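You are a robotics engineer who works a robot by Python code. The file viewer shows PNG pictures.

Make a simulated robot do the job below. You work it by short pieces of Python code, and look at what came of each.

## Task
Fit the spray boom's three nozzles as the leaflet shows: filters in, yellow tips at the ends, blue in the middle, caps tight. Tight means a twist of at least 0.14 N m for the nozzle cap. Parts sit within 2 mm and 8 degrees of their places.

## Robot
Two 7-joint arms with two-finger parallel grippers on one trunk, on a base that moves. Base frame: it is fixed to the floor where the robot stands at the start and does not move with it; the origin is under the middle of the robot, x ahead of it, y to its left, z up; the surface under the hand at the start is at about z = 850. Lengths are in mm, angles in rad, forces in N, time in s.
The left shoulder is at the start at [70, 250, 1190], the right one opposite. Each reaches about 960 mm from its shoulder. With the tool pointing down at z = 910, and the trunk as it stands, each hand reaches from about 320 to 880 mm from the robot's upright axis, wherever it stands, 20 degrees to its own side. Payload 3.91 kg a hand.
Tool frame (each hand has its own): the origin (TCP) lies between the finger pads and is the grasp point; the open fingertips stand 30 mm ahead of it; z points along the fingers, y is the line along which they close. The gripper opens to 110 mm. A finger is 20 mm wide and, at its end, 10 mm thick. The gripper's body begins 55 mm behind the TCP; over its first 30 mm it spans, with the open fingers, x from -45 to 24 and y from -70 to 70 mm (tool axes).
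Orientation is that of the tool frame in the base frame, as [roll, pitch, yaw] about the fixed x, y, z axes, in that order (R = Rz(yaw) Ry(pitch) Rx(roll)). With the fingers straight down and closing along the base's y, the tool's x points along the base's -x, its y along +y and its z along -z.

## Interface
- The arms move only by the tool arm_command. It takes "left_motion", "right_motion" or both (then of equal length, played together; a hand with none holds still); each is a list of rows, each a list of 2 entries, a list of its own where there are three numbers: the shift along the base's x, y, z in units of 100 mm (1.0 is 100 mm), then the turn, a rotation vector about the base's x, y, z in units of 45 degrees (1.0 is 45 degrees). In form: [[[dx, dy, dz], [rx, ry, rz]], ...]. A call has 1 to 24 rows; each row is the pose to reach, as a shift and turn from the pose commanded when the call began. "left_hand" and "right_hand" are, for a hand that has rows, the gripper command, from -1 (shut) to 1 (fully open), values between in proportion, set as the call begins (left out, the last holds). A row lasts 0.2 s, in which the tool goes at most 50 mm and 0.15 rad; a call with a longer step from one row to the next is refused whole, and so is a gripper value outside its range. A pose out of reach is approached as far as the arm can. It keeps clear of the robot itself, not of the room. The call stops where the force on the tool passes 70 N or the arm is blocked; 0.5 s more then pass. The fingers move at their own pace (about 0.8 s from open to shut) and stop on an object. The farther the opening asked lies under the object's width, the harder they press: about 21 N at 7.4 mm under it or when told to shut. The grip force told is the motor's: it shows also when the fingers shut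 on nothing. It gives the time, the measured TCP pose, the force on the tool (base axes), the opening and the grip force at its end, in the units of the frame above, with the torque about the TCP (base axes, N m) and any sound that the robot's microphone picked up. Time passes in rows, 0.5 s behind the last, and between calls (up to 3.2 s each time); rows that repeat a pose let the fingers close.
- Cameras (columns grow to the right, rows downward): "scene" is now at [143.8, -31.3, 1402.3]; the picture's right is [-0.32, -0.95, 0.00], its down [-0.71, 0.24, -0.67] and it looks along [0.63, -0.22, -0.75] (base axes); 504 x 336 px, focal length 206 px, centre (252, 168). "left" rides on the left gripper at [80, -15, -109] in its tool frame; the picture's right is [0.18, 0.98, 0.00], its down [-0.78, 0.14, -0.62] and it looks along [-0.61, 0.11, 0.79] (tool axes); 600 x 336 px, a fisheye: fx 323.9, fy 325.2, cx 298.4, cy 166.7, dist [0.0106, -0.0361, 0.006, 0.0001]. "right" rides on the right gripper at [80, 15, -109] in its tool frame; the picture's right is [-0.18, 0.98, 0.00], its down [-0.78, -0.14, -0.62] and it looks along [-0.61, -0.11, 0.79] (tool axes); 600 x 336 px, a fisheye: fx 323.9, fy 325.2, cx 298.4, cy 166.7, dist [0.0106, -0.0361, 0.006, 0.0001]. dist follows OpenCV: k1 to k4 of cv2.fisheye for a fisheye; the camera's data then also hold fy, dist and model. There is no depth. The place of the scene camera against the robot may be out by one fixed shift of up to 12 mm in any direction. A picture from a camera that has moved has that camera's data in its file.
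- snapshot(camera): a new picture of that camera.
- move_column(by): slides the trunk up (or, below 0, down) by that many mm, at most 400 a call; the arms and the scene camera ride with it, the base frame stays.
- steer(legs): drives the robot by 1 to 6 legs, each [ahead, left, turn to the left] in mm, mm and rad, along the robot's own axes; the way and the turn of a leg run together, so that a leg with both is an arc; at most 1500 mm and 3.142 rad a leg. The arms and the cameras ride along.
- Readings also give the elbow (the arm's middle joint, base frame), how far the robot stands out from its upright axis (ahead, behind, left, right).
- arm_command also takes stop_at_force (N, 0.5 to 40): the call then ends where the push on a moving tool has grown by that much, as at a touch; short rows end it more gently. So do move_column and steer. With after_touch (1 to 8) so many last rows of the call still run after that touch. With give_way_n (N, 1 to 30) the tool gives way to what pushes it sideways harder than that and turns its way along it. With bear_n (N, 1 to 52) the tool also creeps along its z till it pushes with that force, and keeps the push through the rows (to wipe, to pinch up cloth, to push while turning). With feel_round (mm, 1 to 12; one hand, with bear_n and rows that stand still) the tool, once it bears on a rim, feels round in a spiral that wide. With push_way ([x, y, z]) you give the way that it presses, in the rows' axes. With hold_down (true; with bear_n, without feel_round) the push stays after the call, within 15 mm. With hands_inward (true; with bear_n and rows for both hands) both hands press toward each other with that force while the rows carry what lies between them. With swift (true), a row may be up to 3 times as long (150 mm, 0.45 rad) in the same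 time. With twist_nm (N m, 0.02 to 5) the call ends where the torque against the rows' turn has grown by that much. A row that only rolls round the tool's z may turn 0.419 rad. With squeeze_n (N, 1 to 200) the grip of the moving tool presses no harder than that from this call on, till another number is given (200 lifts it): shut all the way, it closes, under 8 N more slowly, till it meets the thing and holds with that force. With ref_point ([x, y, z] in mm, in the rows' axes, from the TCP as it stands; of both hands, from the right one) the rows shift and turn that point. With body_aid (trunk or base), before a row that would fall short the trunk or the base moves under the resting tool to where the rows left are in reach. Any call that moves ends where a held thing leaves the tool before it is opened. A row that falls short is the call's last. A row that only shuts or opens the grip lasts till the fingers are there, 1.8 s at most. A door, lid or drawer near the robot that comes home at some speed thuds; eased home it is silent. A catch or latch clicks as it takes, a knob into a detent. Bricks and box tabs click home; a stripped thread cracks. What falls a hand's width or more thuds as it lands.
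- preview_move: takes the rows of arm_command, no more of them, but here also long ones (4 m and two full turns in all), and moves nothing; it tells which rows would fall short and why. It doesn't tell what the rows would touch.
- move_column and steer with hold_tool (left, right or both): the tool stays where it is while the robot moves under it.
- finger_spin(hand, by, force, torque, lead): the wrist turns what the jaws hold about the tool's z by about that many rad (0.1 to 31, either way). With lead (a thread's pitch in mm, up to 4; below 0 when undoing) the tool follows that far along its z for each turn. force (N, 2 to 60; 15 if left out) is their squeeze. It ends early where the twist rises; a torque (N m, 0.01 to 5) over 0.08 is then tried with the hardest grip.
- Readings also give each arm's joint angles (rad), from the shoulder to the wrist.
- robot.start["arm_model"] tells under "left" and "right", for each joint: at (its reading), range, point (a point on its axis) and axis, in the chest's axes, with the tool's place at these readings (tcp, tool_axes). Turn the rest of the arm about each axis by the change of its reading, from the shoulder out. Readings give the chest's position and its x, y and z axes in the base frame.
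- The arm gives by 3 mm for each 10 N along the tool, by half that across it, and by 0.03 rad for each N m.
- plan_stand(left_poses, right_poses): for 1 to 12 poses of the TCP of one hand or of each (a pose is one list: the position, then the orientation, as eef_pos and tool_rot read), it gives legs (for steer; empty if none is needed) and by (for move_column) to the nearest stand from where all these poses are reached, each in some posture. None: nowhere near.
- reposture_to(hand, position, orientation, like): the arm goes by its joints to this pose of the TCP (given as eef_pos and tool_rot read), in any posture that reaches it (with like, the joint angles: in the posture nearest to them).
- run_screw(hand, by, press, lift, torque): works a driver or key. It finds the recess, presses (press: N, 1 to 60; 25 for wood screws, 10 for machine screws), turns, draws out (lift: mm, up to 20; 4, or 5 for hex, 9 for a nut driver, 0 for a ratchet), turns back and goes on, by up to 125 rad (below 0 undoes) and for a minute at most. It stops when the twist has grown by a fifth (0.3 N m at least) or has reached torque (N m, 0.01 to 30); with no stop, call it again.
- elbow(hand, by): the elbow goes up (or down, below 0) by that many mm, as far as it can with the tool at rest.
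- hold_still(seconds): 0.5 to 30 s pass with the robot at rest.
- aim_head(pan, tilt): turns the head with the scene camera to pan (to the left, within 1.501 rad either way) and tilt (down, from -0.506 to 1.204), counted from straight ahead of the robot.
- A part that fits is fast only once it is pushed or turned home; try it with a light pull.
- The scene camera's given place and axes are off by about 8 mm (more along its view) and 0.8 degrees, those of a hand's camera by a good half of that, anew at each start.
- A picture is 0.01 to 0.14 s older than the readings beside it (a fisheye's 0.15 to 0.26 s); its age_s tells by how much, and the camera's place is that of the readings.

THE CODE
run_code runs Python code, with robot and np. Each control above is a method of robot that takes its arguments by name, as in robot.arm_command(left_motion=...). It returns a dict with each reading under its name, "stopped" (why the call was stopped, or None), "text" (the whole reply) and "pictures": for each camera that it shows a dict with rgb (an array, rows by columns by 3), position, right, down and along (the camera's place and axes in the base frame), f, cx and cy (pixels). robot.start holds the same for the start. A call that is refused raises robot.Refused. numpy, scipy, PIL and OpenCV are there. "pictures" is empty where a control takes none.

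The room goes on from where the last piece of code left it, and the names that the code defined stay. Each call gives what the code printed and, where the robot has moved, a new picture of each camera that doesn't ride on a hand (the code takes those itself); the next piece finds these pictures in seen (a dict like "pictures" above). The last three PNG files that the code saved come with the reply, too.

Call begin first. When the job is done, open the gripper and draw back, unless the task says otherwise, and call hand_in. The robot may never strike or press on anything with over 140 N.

Request:
begin()

```text
The code runs in /workdir/runs/start0.
time_s: 0.0
left_eef_pos: [569.9, 93.6, 1158.6]
left_tool_rot: [3.141, -0.003, 3.141]
left_force: [0.8, 0.4, 0.0]
left_ft_torque: [0.01, 0.0, 0.0]
left_grip_width: 109.9
left_grip_force: 0.1
left_joint angles: [1.707, 0.494, -1.33, 1.684, -1.414, 1.857, -1.915]
left_elbow: [428.1, 422.4, 1246.0]
right_eef_pos: [474.6, -329.7, 1211.0]
right_tool_rot: [3.139, -0.002, 3.141]
right_force: [-0.9, -0.1, -0.5]
right_ft_torque: [-0.02, -0.02, 0.04]
right_grip_width: 109.9
right_grip_force: 0.0
right_joint angles: [-0.337, 2.269, 0.588, 1.969, -0.913, 1.45, -2.459]
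right_elbow: [176.2, -550.1, 1434.1]
trunk travel left (down, up): [-625.0, 315.0]
robot x, y, heading: [-2.8, -1.0, 0.002]
stands out: [620.0, 290.0, 498.0, 638.0]
chest position: [4.4, -0.4, 1190.0]
chest axes: [[1.0, 0.0, -0.0036], [0.0, 1.0, 0.0008], [0.0036, -0.0008, 1.0]]
head pan, tilt: [-0.328, 0.838]
at 0 s; pictures: scene
```

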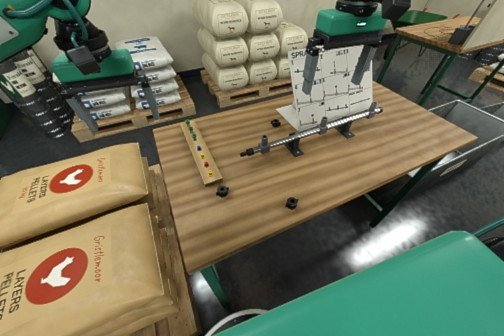

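```python
from PIL import Image
import cv2
def save(p,name,s=2):
    im=Image.fromarray(p['rgb']); im=im.resize((im.width*s,im.height*s),Image.LANCZOS); im.save(name)
r=robot.snapshot(camera='left'); print(r.keys()); print(r['text']); 
pl=r['pictures']['left']; print({k:v for k,v in pl.items() if k!='rgb'})
pr=robot.snapshot(camera='right')['pictures']['right']
ps=robot.snapshot(camera='scene')['pictures']['scene']
save(pl,'l.png');save(pr,'r.png');save(ps,'s.png',3)
print(robot.start.keys())
print(robot.start['arm_model'])
```

```text
dict_keys(['stopped', 'text', 'taken', 'pictures'])
taken
{'position': array([ 491.3,   80.4, 1268.6]), 'right': array([-0.1788,  0.9839, -0.    ]), 'down': array([0.7764, 0.1411, 0.6142]), 'along': array([ 0.6044,  0.1099, -0.7891]), 'f': 323.9, 'cx': 298.4, 'cy': 166.7, 'fy': 325.2, 'dist': array([ 0.0106, -0.0361,  0.006 ,  0.0001]), 'model': 'fisheye', 'age_s': 0.202}
dict_keys(['stopped', 'text', 'time_s', 'left_eef_pos', 'left_tool_rot', 'left_force', 'left_ft_torque', 'left_grip_width', 'left_grip_force', 'left_joint angles', 'left_elbow', 'right_eef_pos', 'right_tool_rot', 'right_force', 'right_ft_torque', 'right_grip_width', 'right_grip_force', 'right_joint angles', 'right_elbow', 'trunk travel left (down, up)', 'robot x, y, heading', 'stands out', 'chest position', 'chest axes', 'head pan, tilt', 'pictures', 'arm_model'])
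{'left': {'at': [1.70676, 0.49375, -1.33046, 1.68372, -1.41407, 1.85668, -1.91463], 'range': [[-1.15192, 2.96706], [-0.40143, 2.56563], [-2.56563, 2.56563], [0.03491, 2.51327], [-2.86234, 2.86234], [-2.00713, 2.00713], [-3.00197, 3.00197]], 'point': [[65.7, 175.3, 0.4], [65.7, 250.9, 0.4], [170.4, 307.8, 15.0], [423.0, 423.4, 55.2], [479.4, 324.0, 92.0], [560.3, 96.8, 163.7], [560.6, 96.7, 108.7]], 'axis': [[0.0, -1.0, 0.0008], [-0.139, 0.0008, 0.9903], [-0.872, -0.474, -0.1221], [0.2468, -0.2104, -0.946], [-0.3217, 0.903, -0.2847], [0.9414, 0.3372, 0.0056], [-0.0062, 0.0008, 1.0]], 'slides': [False, False, False, False, False, False, False], 'tcp': [561.5, 96.6, -26.3], 'tool_axes': [[-1.0, 0.0, -0.0062], [0.0, 1.0, -0.0008], [0.0062, -0.0008, -1.0]]}, 'right': {'at': [-0.33685, 2.26945, 0.58853, 1.96856, -0.91263, 1.4495, -2.45969], 'range': [[-1.15192, 2.96706], [-0.40143, 2.56563], [-2.56563, 2.56563], [0.03491, 2.51327], [-2.86234, 2.86234], [-2.00713, 2.00713], [-3.00197, 3.00197]], 'point': [[65.7, -173.5, 0.7], [65.7, -249.1, 0.8], [91.0, -340.9, 73.8], [168.4, -548.0, 246.7], [270.8, -485.3, 245.1], [464.8, -327.9, 215.8], [465.2, -327.9, 160.8]], 'axis': [[0.0, -1.0, 0.0008], [-0.945, 0.0003, 0.3271], [0.2104, -0.7653, 0.6084], [-0.3162, 0.5356, 0.7831], [0.7713, 0.6257, -0.1165], [-0.6304, 0.7763, -0.0044], [0.0063, -0.0006, -1.0]], 'slides': [False, False, False, False, False, False, False], 'tcp': [466.0, -328.0, 25.8], 'tool_axes': [[-1.0, -0.0002, -0.0063], [-0.0002, 1.0, -0.0006], [0.0063, -0.0006, -1.0]]}}
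at 0 s; pictures: l.png, r.png, s.png
```

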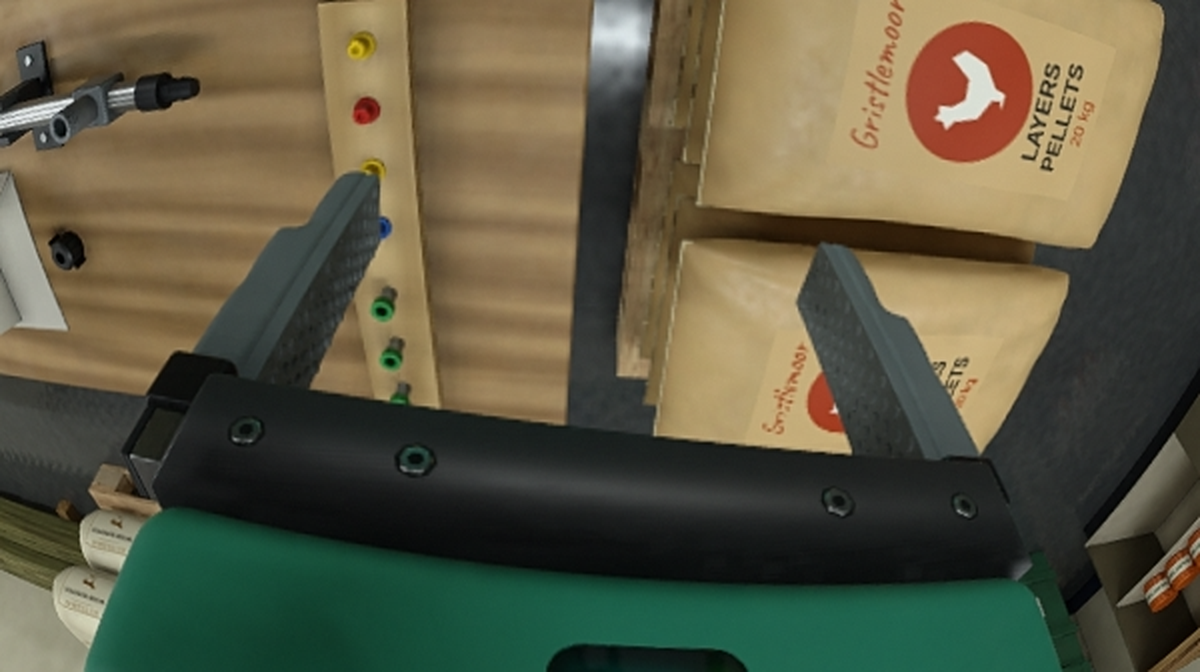

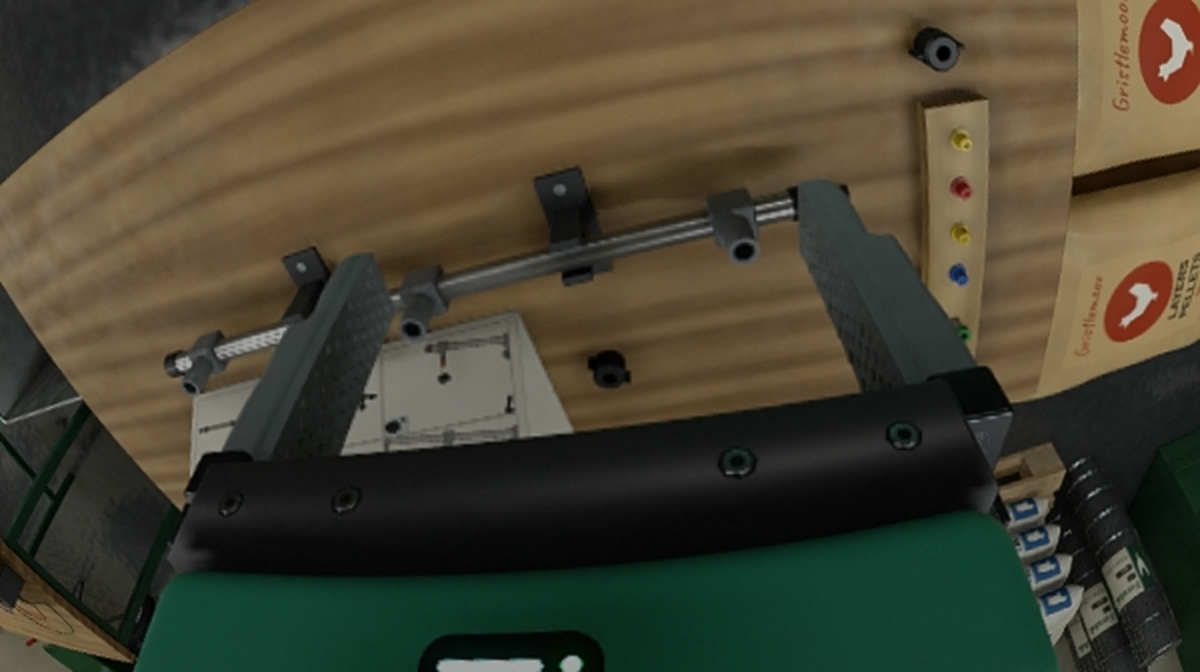

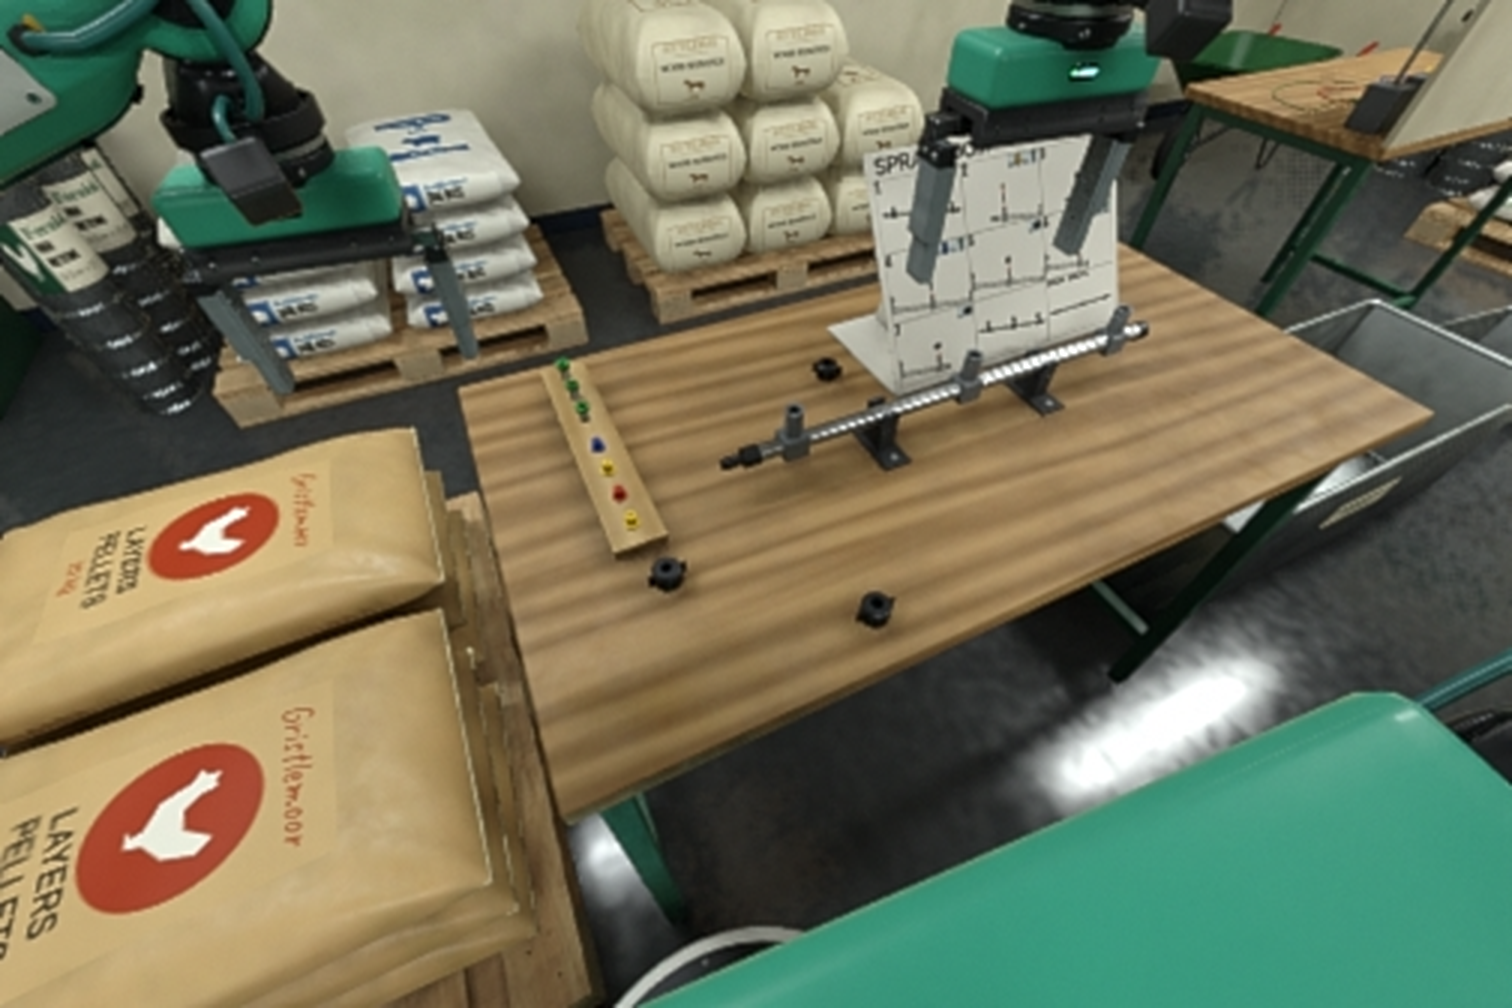

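```python
from scipy.spatial.transform import Rotation as Rot
np.set_printoptions(precision=2,suppress=True,linewidth=160)
def camR(p): return np.array([p['right'],p['down'],p['along']]).T
def ray(p,u,v):
    x=(u-p['cx'])/p['f']; y=(v-p['cy'])/p.get('fy',p['f'])
    if p.get('model')=='fisheye':
        td=np.hypot(x,y); k=p['dist']; t=td
        for i in range(20):
            f=t*(1+k[0]*t**2+k[1]*t**4+k[2]*t**6+k[3]*t**8)-td
            d=1+3*k[0]*t**2+5*k[1]*t**4+7*k[2]*t**6+9*k[3]*t**8
            t-=f/d
        s=np.sin(t)/max(td,1e-9); d=np.array([x*s,y*s,np.cos(t)])
    else: d=np.array([x,y,1.])
    d=camR(p)@d
    return d/np.linalg.norm(d)
def proj(p,P):
    P=np.atleast_2d(np.array(P,float))
    c=(P-p['position'])@np.linalg.inv(camR(p)).T
    if p.get('model')=='fisheye':
        r=np.hypot(c[:,0],c[:,1]); t=np.arctan2(r,c[:,2]); k=p['dist']
        td=t*(1+k[0]*t**2+k[1]*t**4+k[2]*t**6+k[3]*t**8); s=td/np.maximum(r,1e-9)
        o=np.c_[p['cx']+p['f']*c[:,0]*s,p['cy']+p['fy']*c[:,1]*s]
    else: o=np.c_[p['cx']+p['f']*c[:,0]/c[:,2],p['cy']+p['f']*c[:,1]/c[:,2]]
    return o[0] if len(o)==1 else o
def onz(p,u,v,z):
    d=ray(p,u,v); return p['position']+d*(z-p['position'][2])/d[2]
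def tri(obs):
    A=np.zeros((3,3));b=np.zeros(3)
    for p,u,v in obs:
        d=ray(p,u,v);M=np.eye(3)-np.outer(d,d);A+=M;b+=M@p['position']
    X=np.linalg.solve(A,b)
    return X,[np.round(proj(p,X)-[u,v],1) for p,u,v in obs]
print('yellow1',tri([(pl,180,22),(pr,480,70),(ps,631/3,520/3)]))
print('red',tri([(pl,183,55),(pr,480,93),(ps,620/3,492/3)]))
print('noz1',tri([(pl,30,64),(pr,371,125),(ps,794/3,409/3)]))
print('noz2',tri([(pr,206,164),(ps,974/3,355/3)]))
print('noz3',tri([(pr,95,193),(ps,1123/3,311/3)]))
print('cap far',tri([(pl,31,127),(pr,304,187),(ps,826/3,366/3)]))
print('cap near',tri([(pr,471,26),(ps,668/3,570/3)]))
for n,uv in dict(cap3=(876,607),leafbl=(897,390),leafbr=(1115,335),tabA=(460,388),tabB=(567,820),tabC=(1432,412),f3=(563,368)).items(): print(n,onz(ps,uv[0]/3,uv[1]/3,855))
```

```text
yellow1 (array([597.94, -49.65, 878.17]), [array([0.1, 3. ]), array([4.3, 2.3]), array([2.6, 1.9])])
red (array([642.16, -44.9 , 877.52]), [array([-0.5,  2.7]), array([4.1, 3.2]), array([2.3, 2.4])])
noz1 (array([ 633.19, -251.44,  951.32]), [array([-0.7,  1.7]), array([5.3, 5. ]), array([2.3, 2.5])])
noz2 (array([ 642.02, -484.72,  970.17]), [array([5.7, 4.1]), array([2.6, 1.2])])
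noz3 (array([ 633.37, -674.  , 1002.1 ]), [array([3.7, 0.8]), array([ 2. , -0.1])])
cap far (array([ 796.4 , -369.35,  871.09]), [array([-0.2,  1.5]), array([4.4, 3.6]), array([2.2, 2. ])])
cap near (array([526.89, -69.93, 871.87]), [array([2.8, 3.4]), array([1.5, 1.5])])
cap3 [ 431.19 -260.61  855.  ]
leafbl [ 747.73 -449.33  855.  ]
leafbr [ 762.01 -839.05  855.  ]
tabA [952.74 139.37 855.  ]
tabB [328.96  68.21 855.  ]
tabC [  467.91 -1121.77   855.  ]
f3 [953.72  -5.82 855.  ]
at 0 s; pictures: none, as the robot has not moved
```

```python
S=dict(robot.start)
def upd(r):
    global S
    for k,v in r.items():
        if k!='pictures': S[k]=v
    return r
def pos(h): return np.array(S[h+'_eef_pos'],float)
def rot(h): return Rot.from_euler('xyz',S[h+'_tool_rot'])
DOWN=Rot.from_matrix(np.diag([-1.,1,-1]))
def ori(yaw=0,pitch=0,roll=0):
    # yaw about base z (deg); pitch>0 tilts fingers toward hand's forward (+x at yaw 0)
    return Rot.from_euler('z',yaw,degrees=True)*Rot.from_euler('y',-pitch,degrees=True)*Rot.from_euler('x',roll,degrees=True)*DOWN
def mkrows(dp,dr,step=35,rstep=0.12,hold=0,nmin=1):
    n=max(nmin,int(np.ceil(np.linalg.norm(dp)/step)),int(np.ceil(np.linalg.norm(dr)/rstep)))
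    rows=[[list(map(float,np.array(dp)*i/n/100)),list(map(float,np.array(dr)*i/n/(np.pi/4)))] for i in range(1,n+1)]
    return rows+[rows[-1]]*hold
def st(h):
    print(h,'p',pos(h),'rot',np.array(S[h+'_tool_rot']).round(3).tolist(),'F',S[h+'_force'],'T',S[h+'_ft_torque'],'w',S[h+'_grip_width'],'gf',S[h+'_grip_force'],'stop',S['stopped'])
def rel(h,dp=(0,0,0),dr=(0,0,0),grip=None,step=35,rstep=0.12,hold=0,nmin=1,**kw):
    rows=mkrows(dp,dr,step,rstep,hold,nmin)
    a={h+'_motion':rows}
    if grip is not None: a[h+'_hand']=float(grip)
    return upd(robot.arm_command(**a,**kw))
def goto(h,p=None,R=None,grip=None,step=35,rstep=0.12,**kw):
    p=pos(h) if p is None else np.array(p,float)
    for k in range(5):
        dp=p-pos(h); dr=np.zeros(3) if R is None else (R*rot(h).inv()).as_rotvec()
        n=max(np.linalg.norm(dp)/step,np.linalg.norm(dr)/rstep)
        if n>23:
            r=rel(h,dp*22/n,dr*22/n,grip,step,rstep,**kw)
            if r['stopped']: break
        else:
            r=rel(h,dp,dr,grip,step,rstep,**kw); break
    if r['stopped']: print('STOPPED',r['stopped'])
    return r
def prev(h,p,R):
    dp=np.array(p)-pos(h); dr=(R*rot(h).inv()).as_rotvec()
    print(robot.preview_move(**{h+'_motion':[[list(map(float,dp/100)),list(map(float,dr/(np.pi/4)))]]})['text'])
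def G(w): return w/55-1
def snap(c): return robot.snapshot(camera=c)['pictures'][c]
prev('right',[560,-590,1130],ori(0,45))
r=goto('right',[560,-590,1130],ori(0,45)); print(r['text'])
p1=snap('right'); 
Image.fromarray(p1['rgb'][::-1,::-1]).resize((1800,1008),Image.LANCZOS).save('r.png')
```

```text
every row is in reach
time_s: 2.9
left_eef_pos: [569.8, 93.1, 1158.9]
left_tool_rot: [3.139, -0.003, 3.141]
left_force: [-0.1, -0.1, 0.7]
left_ft_torque: [-0.01, 0.01, -0.01]
left_grip_width: 109.9
left_grip_force: 0.1
left_joint angles: [1.712, 0.492, -1.328, 1.679, -1.408, 1.862, -1.916]
left_elbow: [427.5, 422.4, 1242.8]
right_eef_pos: [559.2, -590.2, 1131.2]
right_tool_rot: [3.138, 0.783, 3.141]
right_force: [-0.6, -0.1, -0.4]
right_ft_torque: [0.01, 0.01, 0.02]
right_grip_width: 109.9
right_grip_force: 0.0
right_joint angles: [-0.037, 1.393, 0.419, 1.852, -1.813, 1.215, -2.925]
right_elbow: [85.3, -647.0, 1124.2]
right joints allow a turn about the tool's z of: [6.283, 0.0]
trunk travel left (down, up): [-625.0, 315.0]
robot x, y, heading: [-2.8, -1.0, 0.002]
stands out: [620.0, 290.0, 497.0, 715.0]
chest position: [3.5, -0.9, 1186.0]
chest axes: [[1.0, -0.0001, -0.0033], [0.0001, 1.0, 0.0015], [0.0033, -0.0015, 1.0]]
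head pan, tilt: [-0.328, 0.838]
at 3 s; pictures: scene, r.png
```

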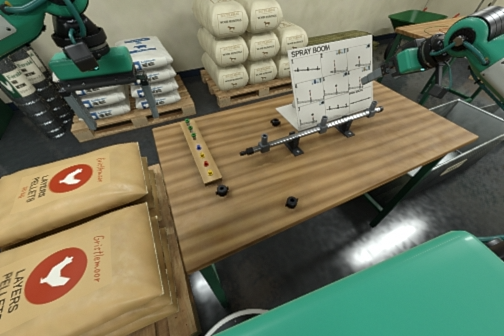

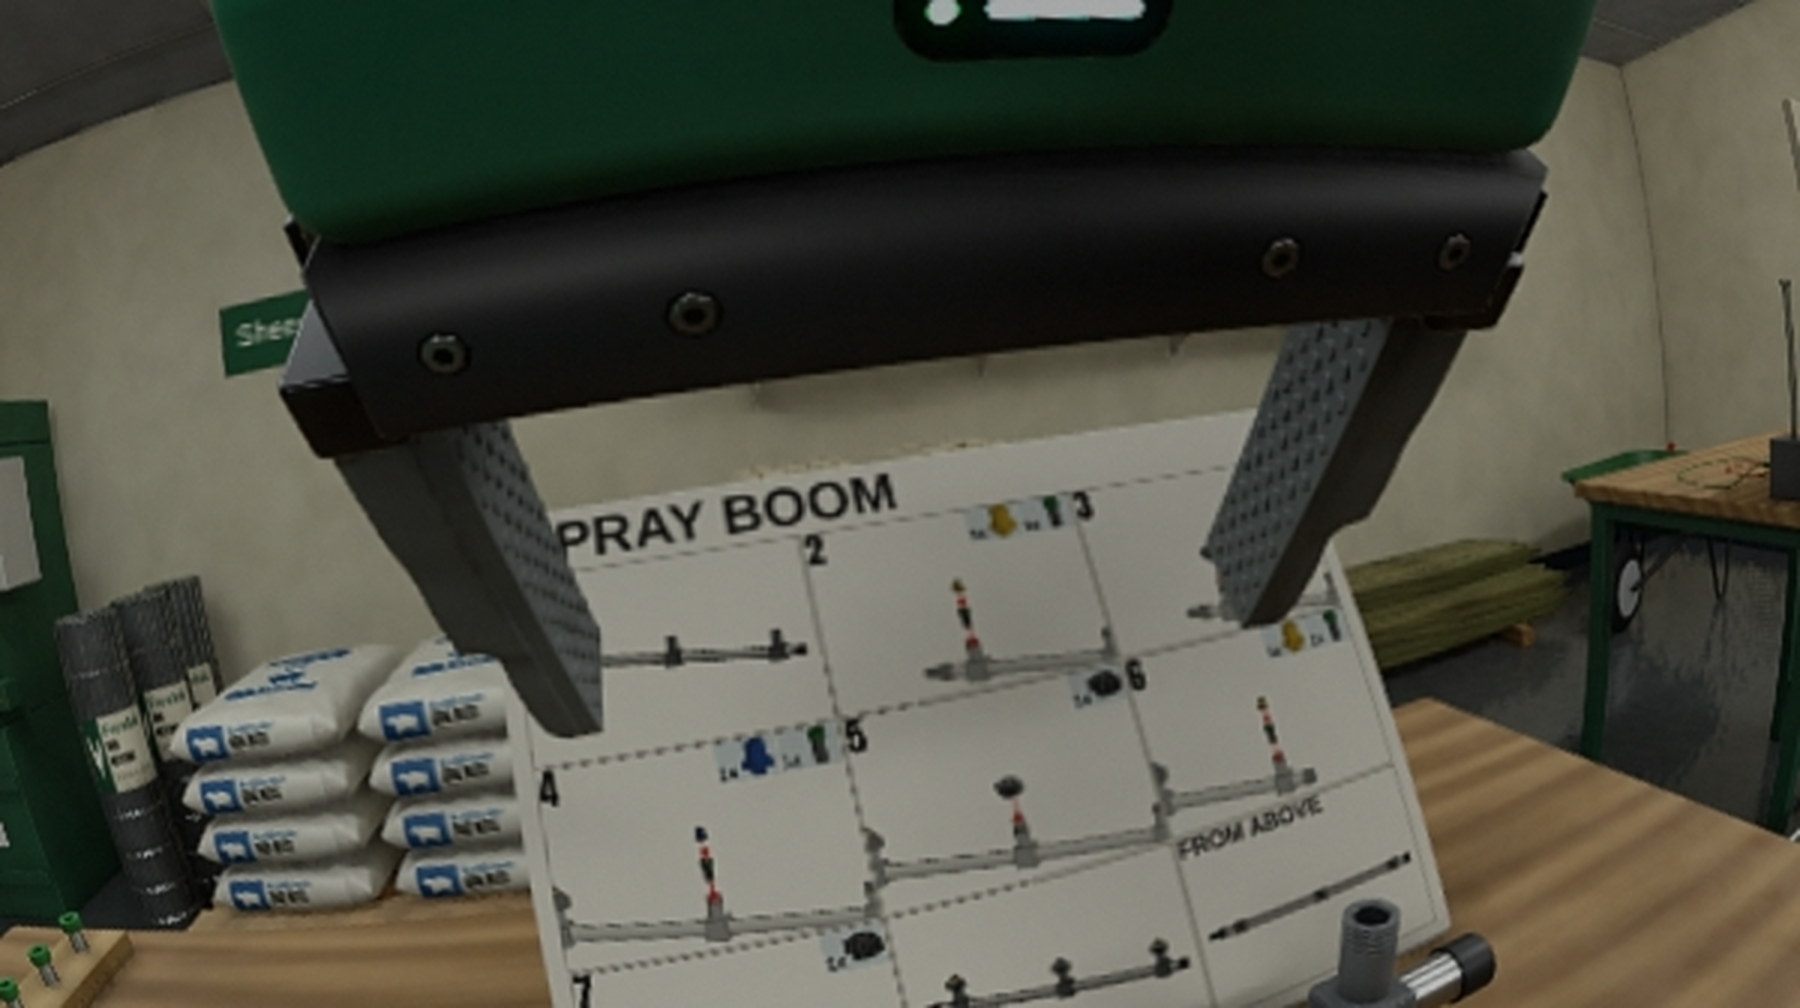

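```python
s1=seen['scene']
save(s1,'s.png',3)
r=goto('right',[585,-640,1060],ori(0,42)); st('right')
p2=snap('right'); 
def savef(p,name,s=3): Image.fromarray(p['rgb'][::-1,::-1]).resize((600*s,336*s),Image.LANCZOS).save(name)
savef(p2,'r.png')
```

```text
right p [ 585.5 -638.6 1060.6] rot [-3.135, 0.736, 3.14] F [0.3, 0.1, -0.4] T [-0.03, -0.01, -0.02] w 109.9 gf 0.0 stop None
at 6 s; pictures: scene, s.png, r.png
```

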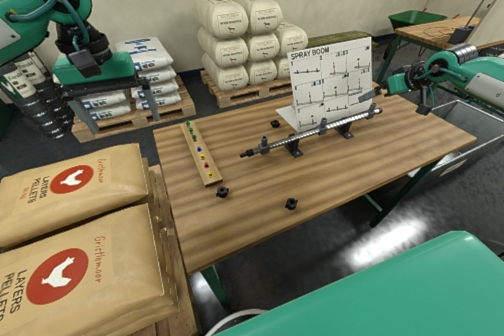

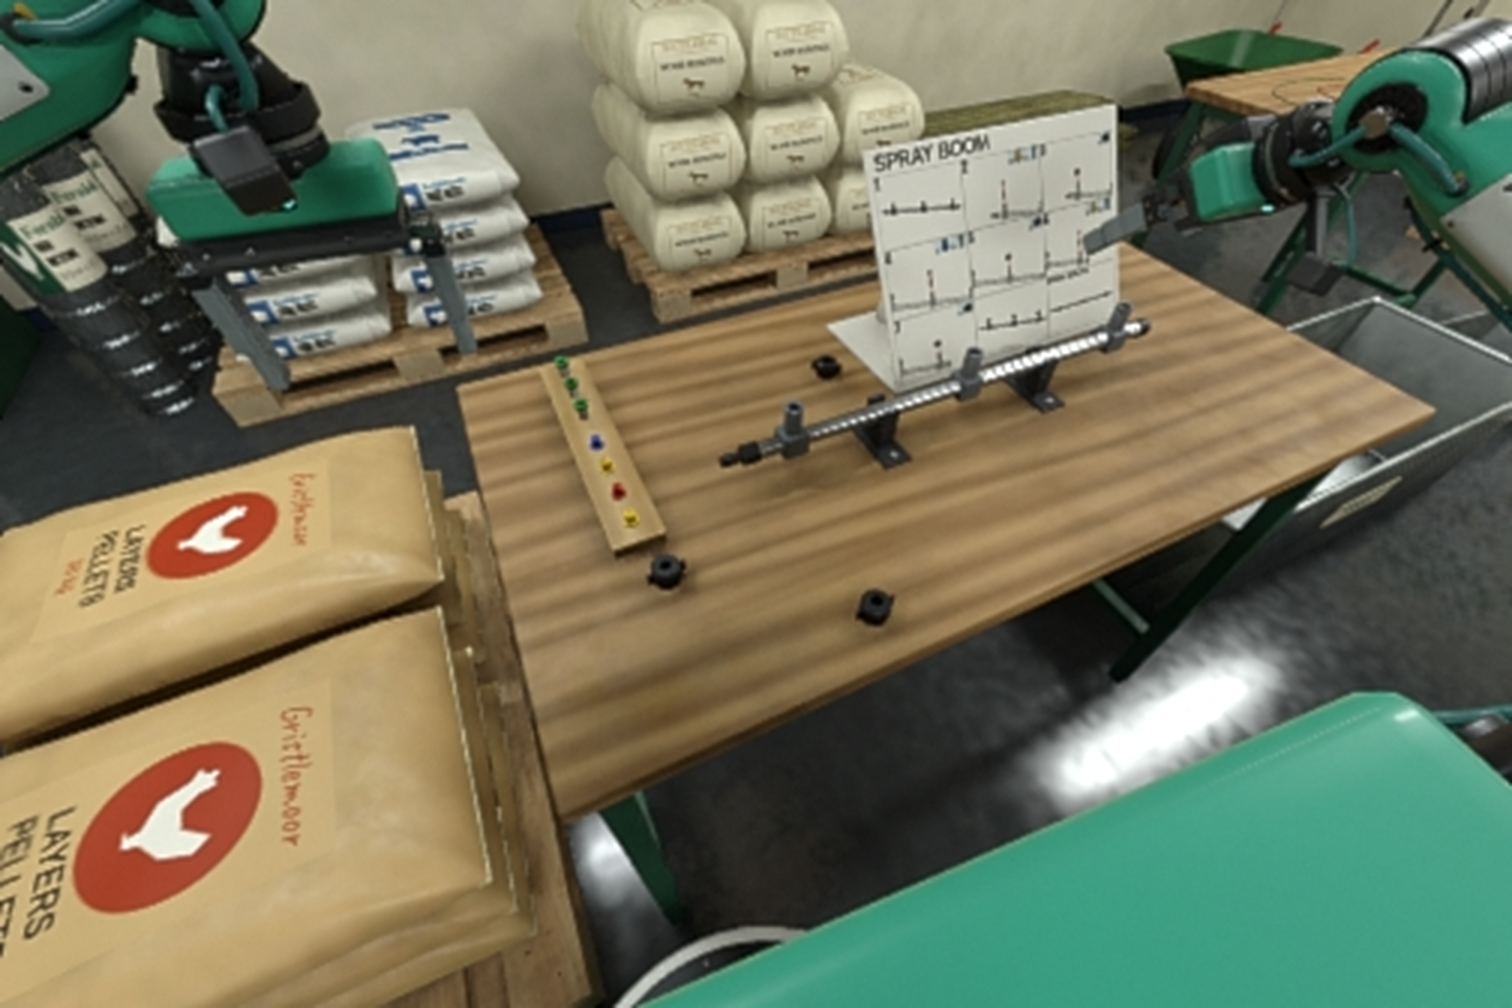

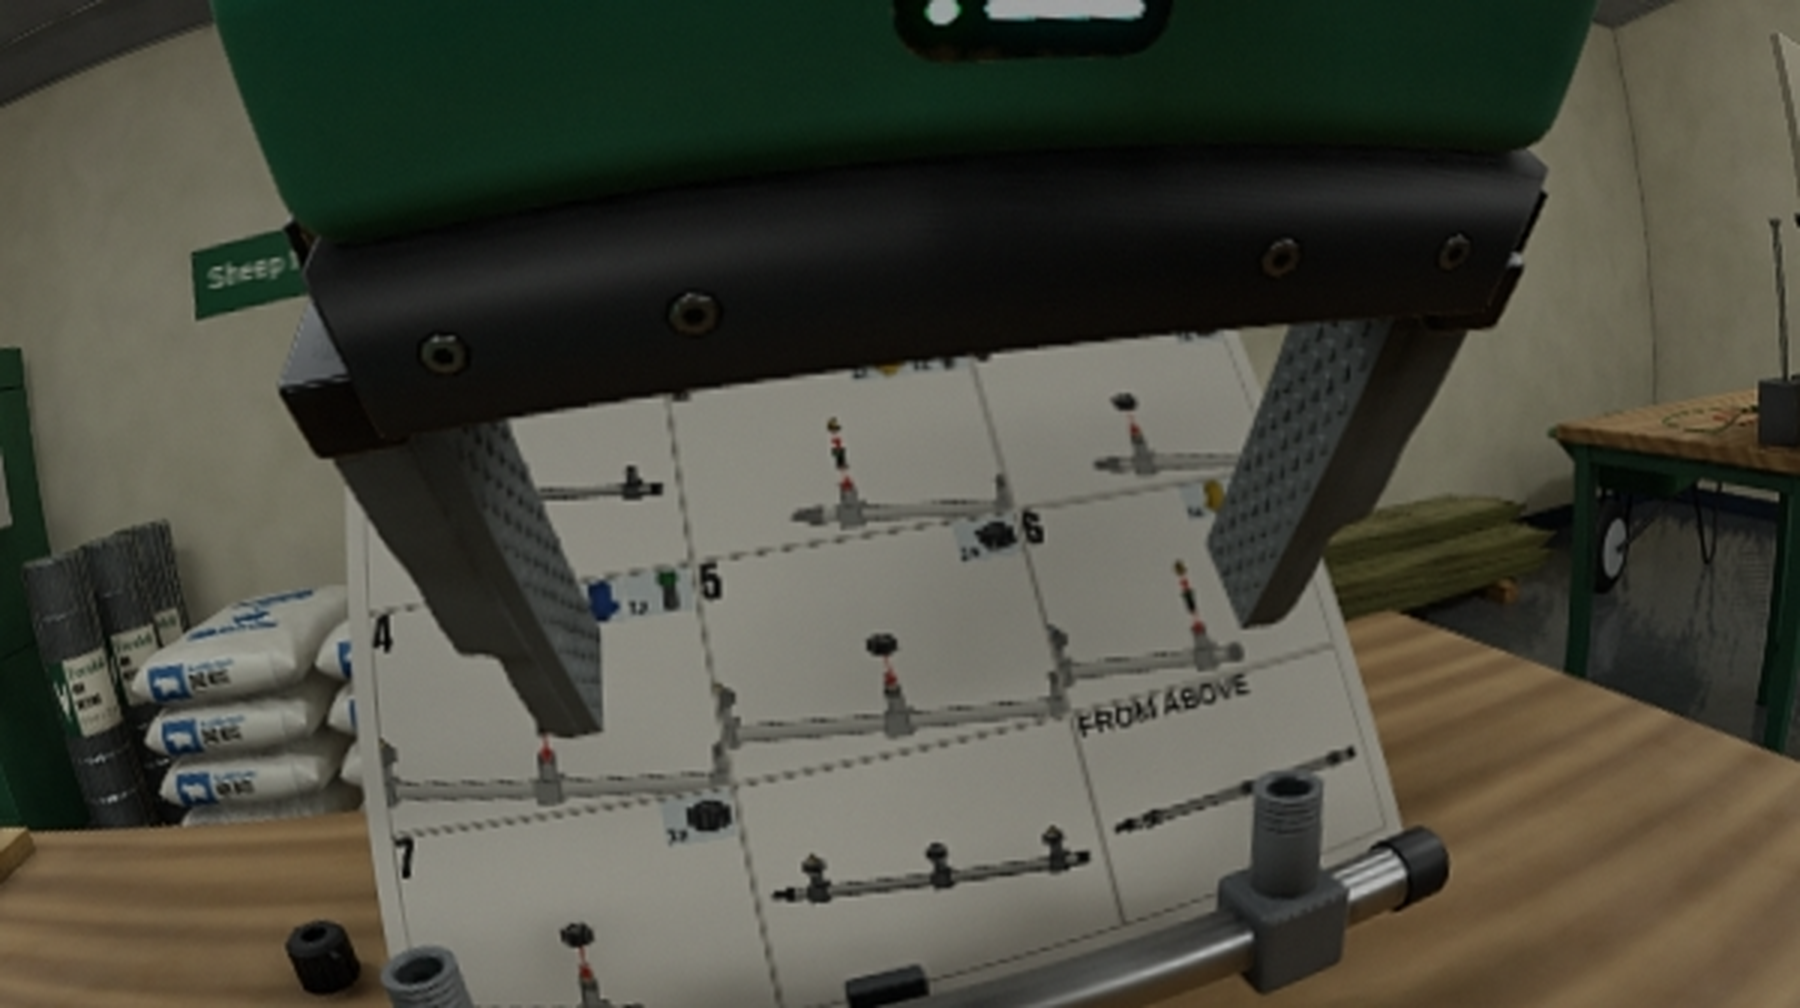

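```python
def fl(X,Y,s=3): return (600-X/s-0.5,336-Y/s-0.5)
print('noz3',tri([(p1,*fl(1371,914)),(p2,*fl(1289,786)),(pr,94.5,193)]))
print('5',tri([(p1,*fl(856,737)),(p2,*fl(710,581))]))
print('6',tri([(p1,*fl(1135,675)),(p2,*fl(1032,527))]))
print('4',tri([(p1,*fl(549,792)),(p2,*fl(382,634))]))
print('fa r',tri([(p1,*fl(1407,857)),(p2,*fl(1352,751))]))
print('fa l',tri([(p1,*fl(1212,937)),(p2,*fl(1118,828))]))
print('noz2',tri([(p2,*fl(421,968)),(pr,206,164)]))
print('capfar',tri([(p2,*fl(317,935)),(pr,304,187),(pl,31,127)]))
```

```text
noz3 (array([ 674.21, -748.91,  950.69]), [array([ 0.1, -4.1]), array([ 2.2, -1.3]), array([-1.7,  2.6])])
5 (array([ 833.36, -587.97,  999.65]), [array([ 0., -0.]), array([-0.,  0.])])
6 (array([ 855.91, -726.88,  997.54]), [array([ 0., -0.]), array([-0.,  0.])])
4 (array([ 813.91, -451.46, 1000.35]), [array([-0.1,  0.1]), array([ 0.1, -0.2])])
fa r (array([ 810.61, -863.91,  877.24]), [array([ 0., -0.]), array([-0.1,  0. ])])
fa l (array([ 790.86, -736.99,  880.69]), [array([ 0.1, -0.1]), array([-0.1,  0.2])])
noz2 (array([ 655.64, -506.04,  944.24]), [array([ 1.5, -4.3]), array([-0.7,  2.5])])
capfar (array([ 798.  , -376.94,  864.49]), [array([ 0.3, -3.4]), array([0.5, 2.4]), array([-0.6, -0.1])])
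at 6 s; pictures: none, as the robot has not moved
```

```python
prev('right',[690,-760,1040],ori(0,15))
r=goto('right',[690,-760,1040],ori(0,15)); st('right')
p3=snap('right'); savef(p3,'r.png')
r=upd(robot.aim_head(pan=0,tilt=1.2)); a=snap('scene'); save(a,'s.png',2)
r=upd(robot.aim_head(pan=-0.9,tilt=1.1)); a=snap('scene'); save(a,'s2.png',2)
```

```text
right hand would fall short: row 1 (row 1: joint 7 at its end (1 is at the shoulder); short by 160.0 mm and 0.454 rad; another posture of the arm reaches the last pose; with body_aid the robot looks for a place from which the rows are in reach)
right p [ 586.3 -639.9 1059.4] rot [-3.135, 0.729, 3.135] F [-0.2, 1.2, -0.3] T [-0.02, 0.02, -0.01] w 109.9 gf 0.1 stop None
at 10 s; pictures: scene, r.png, s.png, s2.png
```

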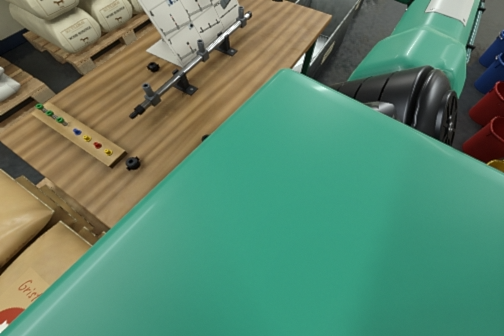

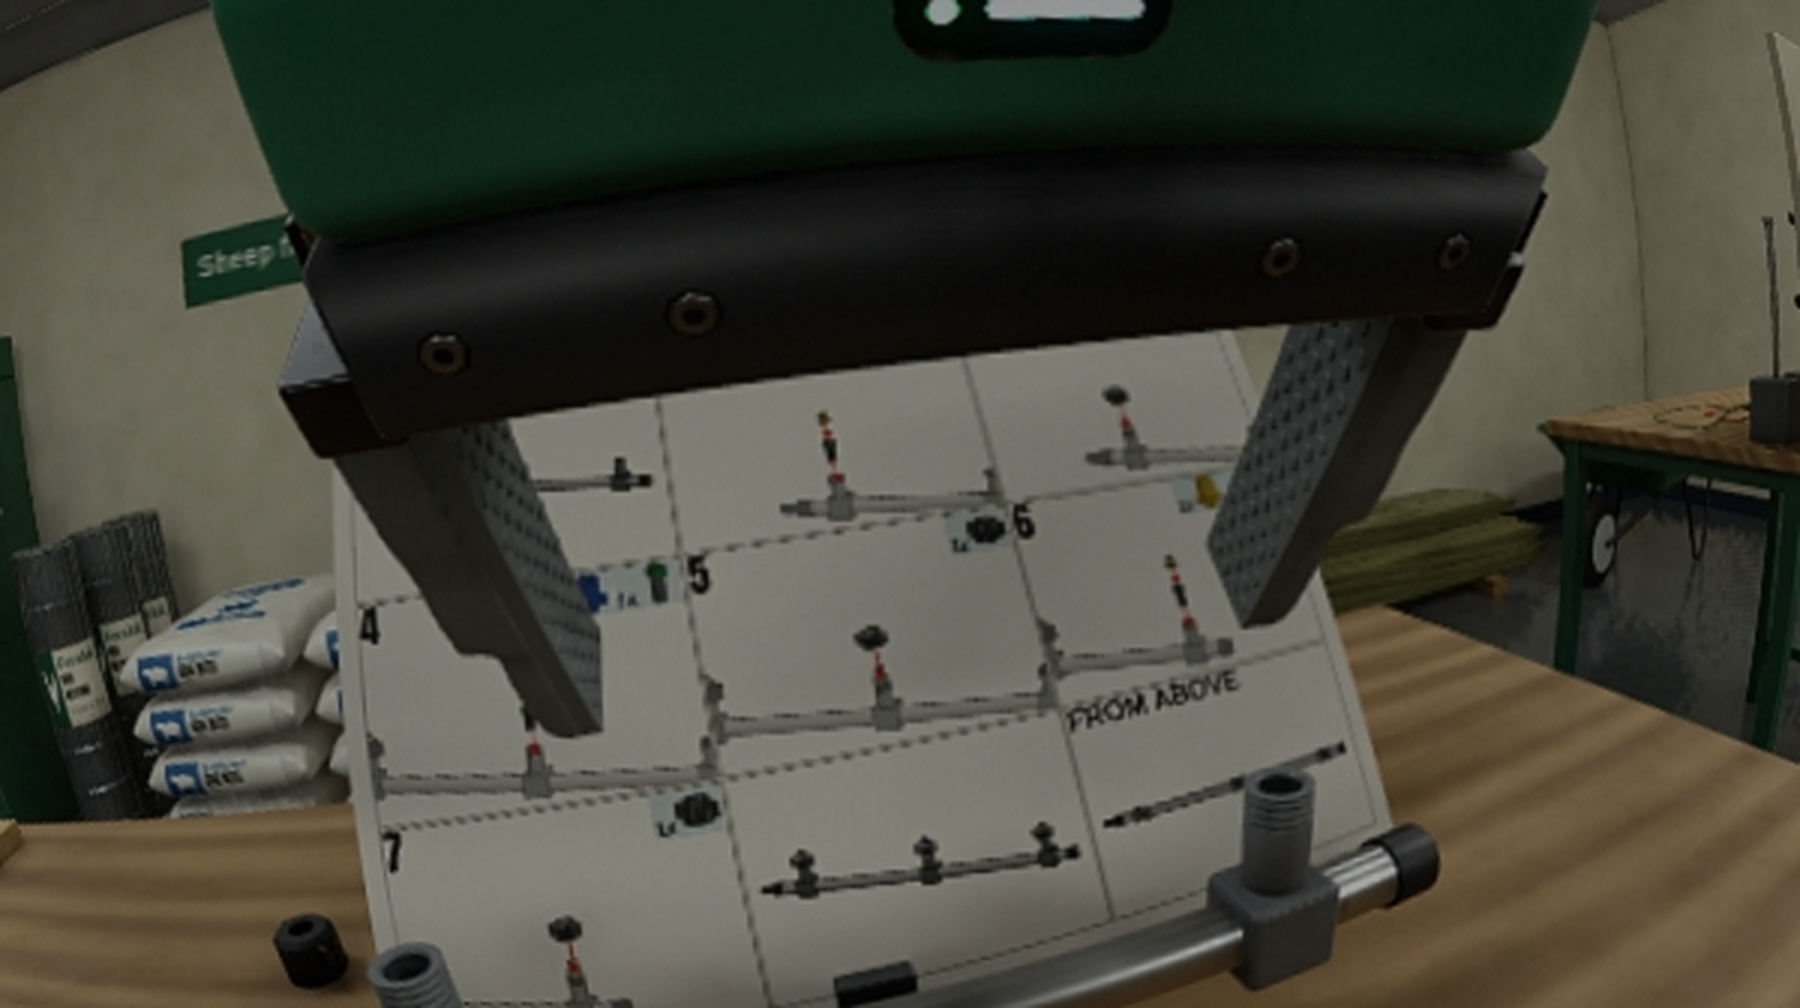

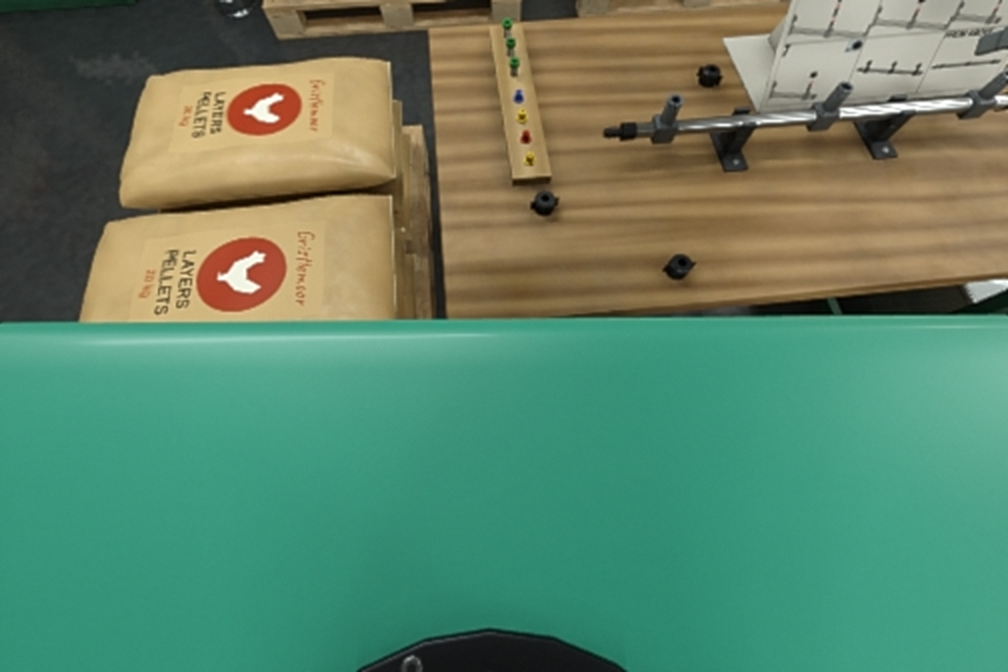

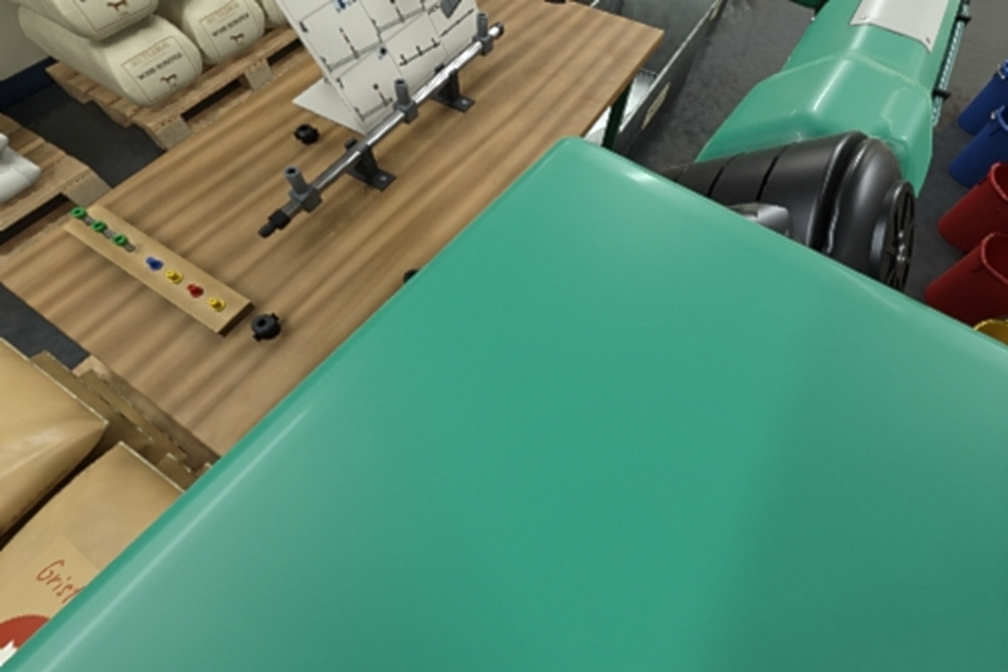

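```python
from scipy.optimize import least_squares
AM=robot.start['arm_model']
def fk(h,q,chest=None):
    m=AM[h]; R=np.eye(3); t=np.zeros(3); pts=[]
    for i in range(7):
        a=np.array(m['axis'][i]);a=a/np.linalg.norm(a); p=np.array(m['point'][i])
        pts.append(R@p+t)
        Ri=Rot.from_rotvec(a*(q[i]-m['at'][i])).as_matrix()
        t=R@(p-Ri@p)+t; R=R@Ri
    P=R@np.array(m['tcp'])+t; T=R@np.array(m['tool_axes']).T
    if chest is None: C=np.array(S['chest axes']).T; c=np.array(S['chest position'])
    else: c,C=chest
    return C@P+c,Rot.from_matrix(C@T),np.array(pts)@C.T+c
for h in ['left','right']:
    P,R,pts=fk(h,S[h+'_joint angles']); print(P-pos(h),(R*rot(h).inv()).as_rotvec()); print(pts)
def ik(h,p,R,q0=None,chest=None,w=0.02):
    m=AM[h]; lo,hi=np.array(m['range']).T
    q0=np.clip(np.array(S[h+'_joint angles'] if q0 is None else q0),lo+.051,hi-.051)
    def f(q):
        P,T,_=fk(h,q,chest); return np.r_[(P-p)/100,(T*R.inv()).as_rotvec()*2,w*(q-q0)]
    o=least_squares(f,q0,bounds=(lo+.05,hi-.05),max_nfev=60); e=f(o.x)
    return o.x,np.linalg.norm(e[:3])*100,np.linalg.norm(e[3:6])/2
def goto(h,p=None,R=None,grip=None,step=35,rstep=0.12,**kw):
    p=pos(h) if p is None else np.array(p,float)
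    for k in range(5):
        dp=p-pos(h); dr=np.zeros(3) if R is None else (R*rot(h).inv()).as_rotvec()
        n=max(np.linalg.norm(dp)/step,np.linalg.norm(dr)/rstep)
        if n>23:
            r=rel(h,dp*22/n,dr*22/n,grip,step,rstep,**kw)
            if r['stopped']: break
        else:
            r=rel(h,dp,dr,grip,step,rstep,**kw); break
    if r['stopped']: print('STOPPED',r['stopped'])
    elif np.linalg.norm(p-pos(h))>4: print('SHORT',p-pos(h),r['text'][:300])
    return r
upd(robot.aim_head(pan=-0.4,tilt=0.8))
prev('left',[660,-30,990],ori(0,0))
goto('left',[660,-30,990],ori(0,0)); st('left'); print(S['left_joint angles'])
l1=snap('left'); savef(l1,'l.png')
```

```text
[-4.8   2.93  2.81] [-0. -0.  0.]
[[  69.3   174.1  1194.46]
 [  69.3   249.7  1194.58]
 [ 173.96  306.92 1208.18]
 [ 426.6   423.28 1245.9 ]
 [ 483.32  323.69 1281.67]
 [ 564.85   96.13 1351.52]
 [ 564.9    96.12 1296.51]]
[-3.41  1.    4.2 ] [-0. -0. -0.]
[[  69.3  -174.7  1194.2 ]
 [  69.32 -250.3  1194.18]
 [  68.32 -370.27 1192.79]
 [  85.83 -650.39 1190.35]
 [ 205.49 -659.45 1194.89]
 [ 455.75 -636.32 1204.97]
 [ 492.6  -637.   1164.15]]
every row is in reach
left p [659.7 -29.4 990.5] rot [3.141, -0.001, 3.141] F [0.5, -0.5, 0.0] T [0.01, 0.01, -0.01] w 109.9 gf 0.0 stop None
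[1.538, 0.161, -1.543, 1.257, -1.613, 1.58, -2.046]
at 13 s; pictures: scene, l.png
```

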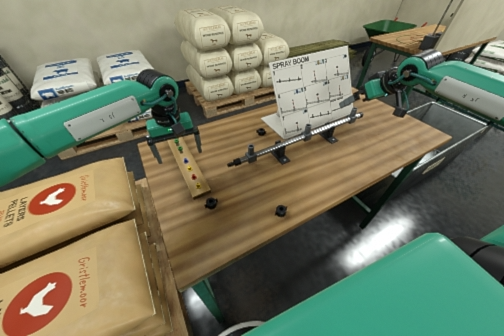

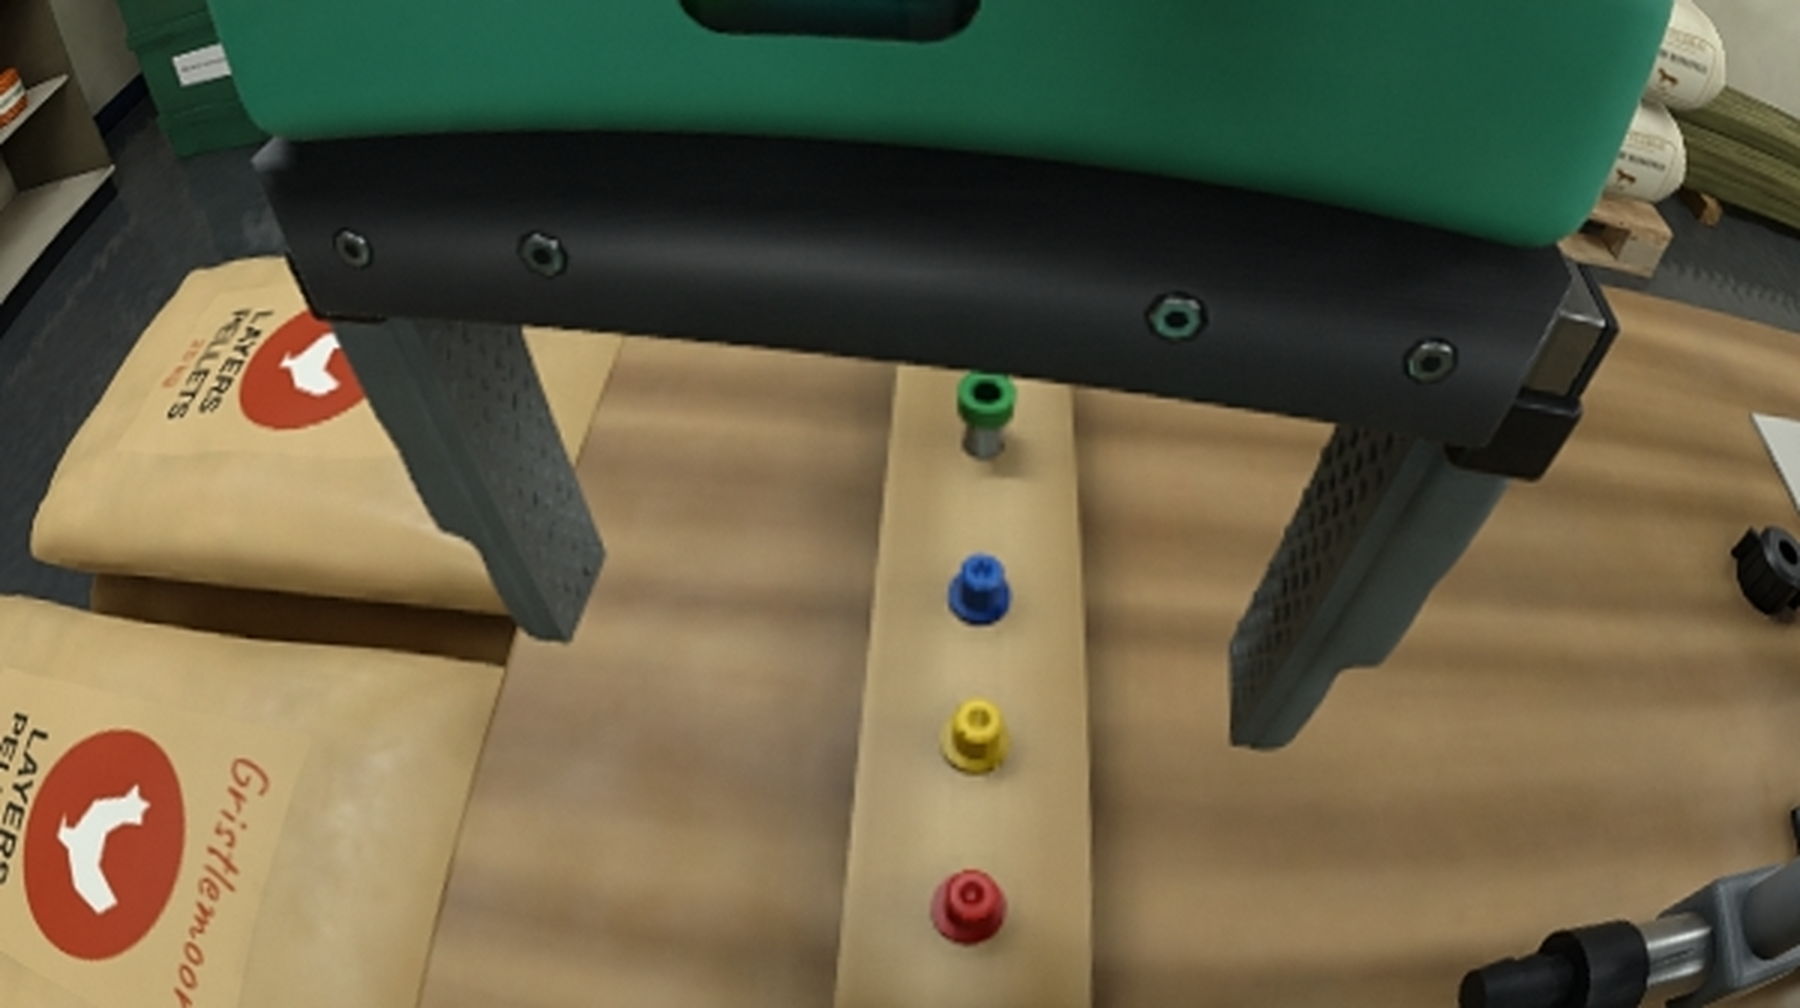

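```python
VIEWS={'left':[],'right':[]}
def shot(h):
    p=snap(h); p['tp']=pos(h).copy(); p['tR']=rot(h); p['h']=h; VIEWS[h].append(p); return p
def crop(p,c,half=40,s=8,flip=True,gain=1.0):
    u,v=c; M=np.array([[s,0,-(u-half)*s],[0,s,-(v-half)*s]],float)
    im=cv2.warpAffine(p['rgb'],M,(2*half*s,2*half*s),flags=cv2.INTER_CUBIC)
    if gain!=1: im=(255*np.clip(im/255.,0,1)**(1/gain)).astype(np.uint8)
    return im[::-1,::-1].copy() if flip else im
goto('left',[720,-35,925],ori(0,0)); st('left')
l2=shot('left'); savef(l2,'l.png')
ims=[crop(l2,proj(l2,P),30,10) for P in [(687,-40,875),(731,-35,875),(785,-30,885)]]
Image.fromarray(np.hstack(ims)).save('c.png')
```

```text
left p [719.6 -33.  925. ] rot [3.141, -0.001, -3.14] F [0.4, 0.1, -0.7] T [-0.02, 0.0, 0.01] w 109.9 gf 0.0 stop None
at 14 s; pictures: scene, l.png, c.png
```

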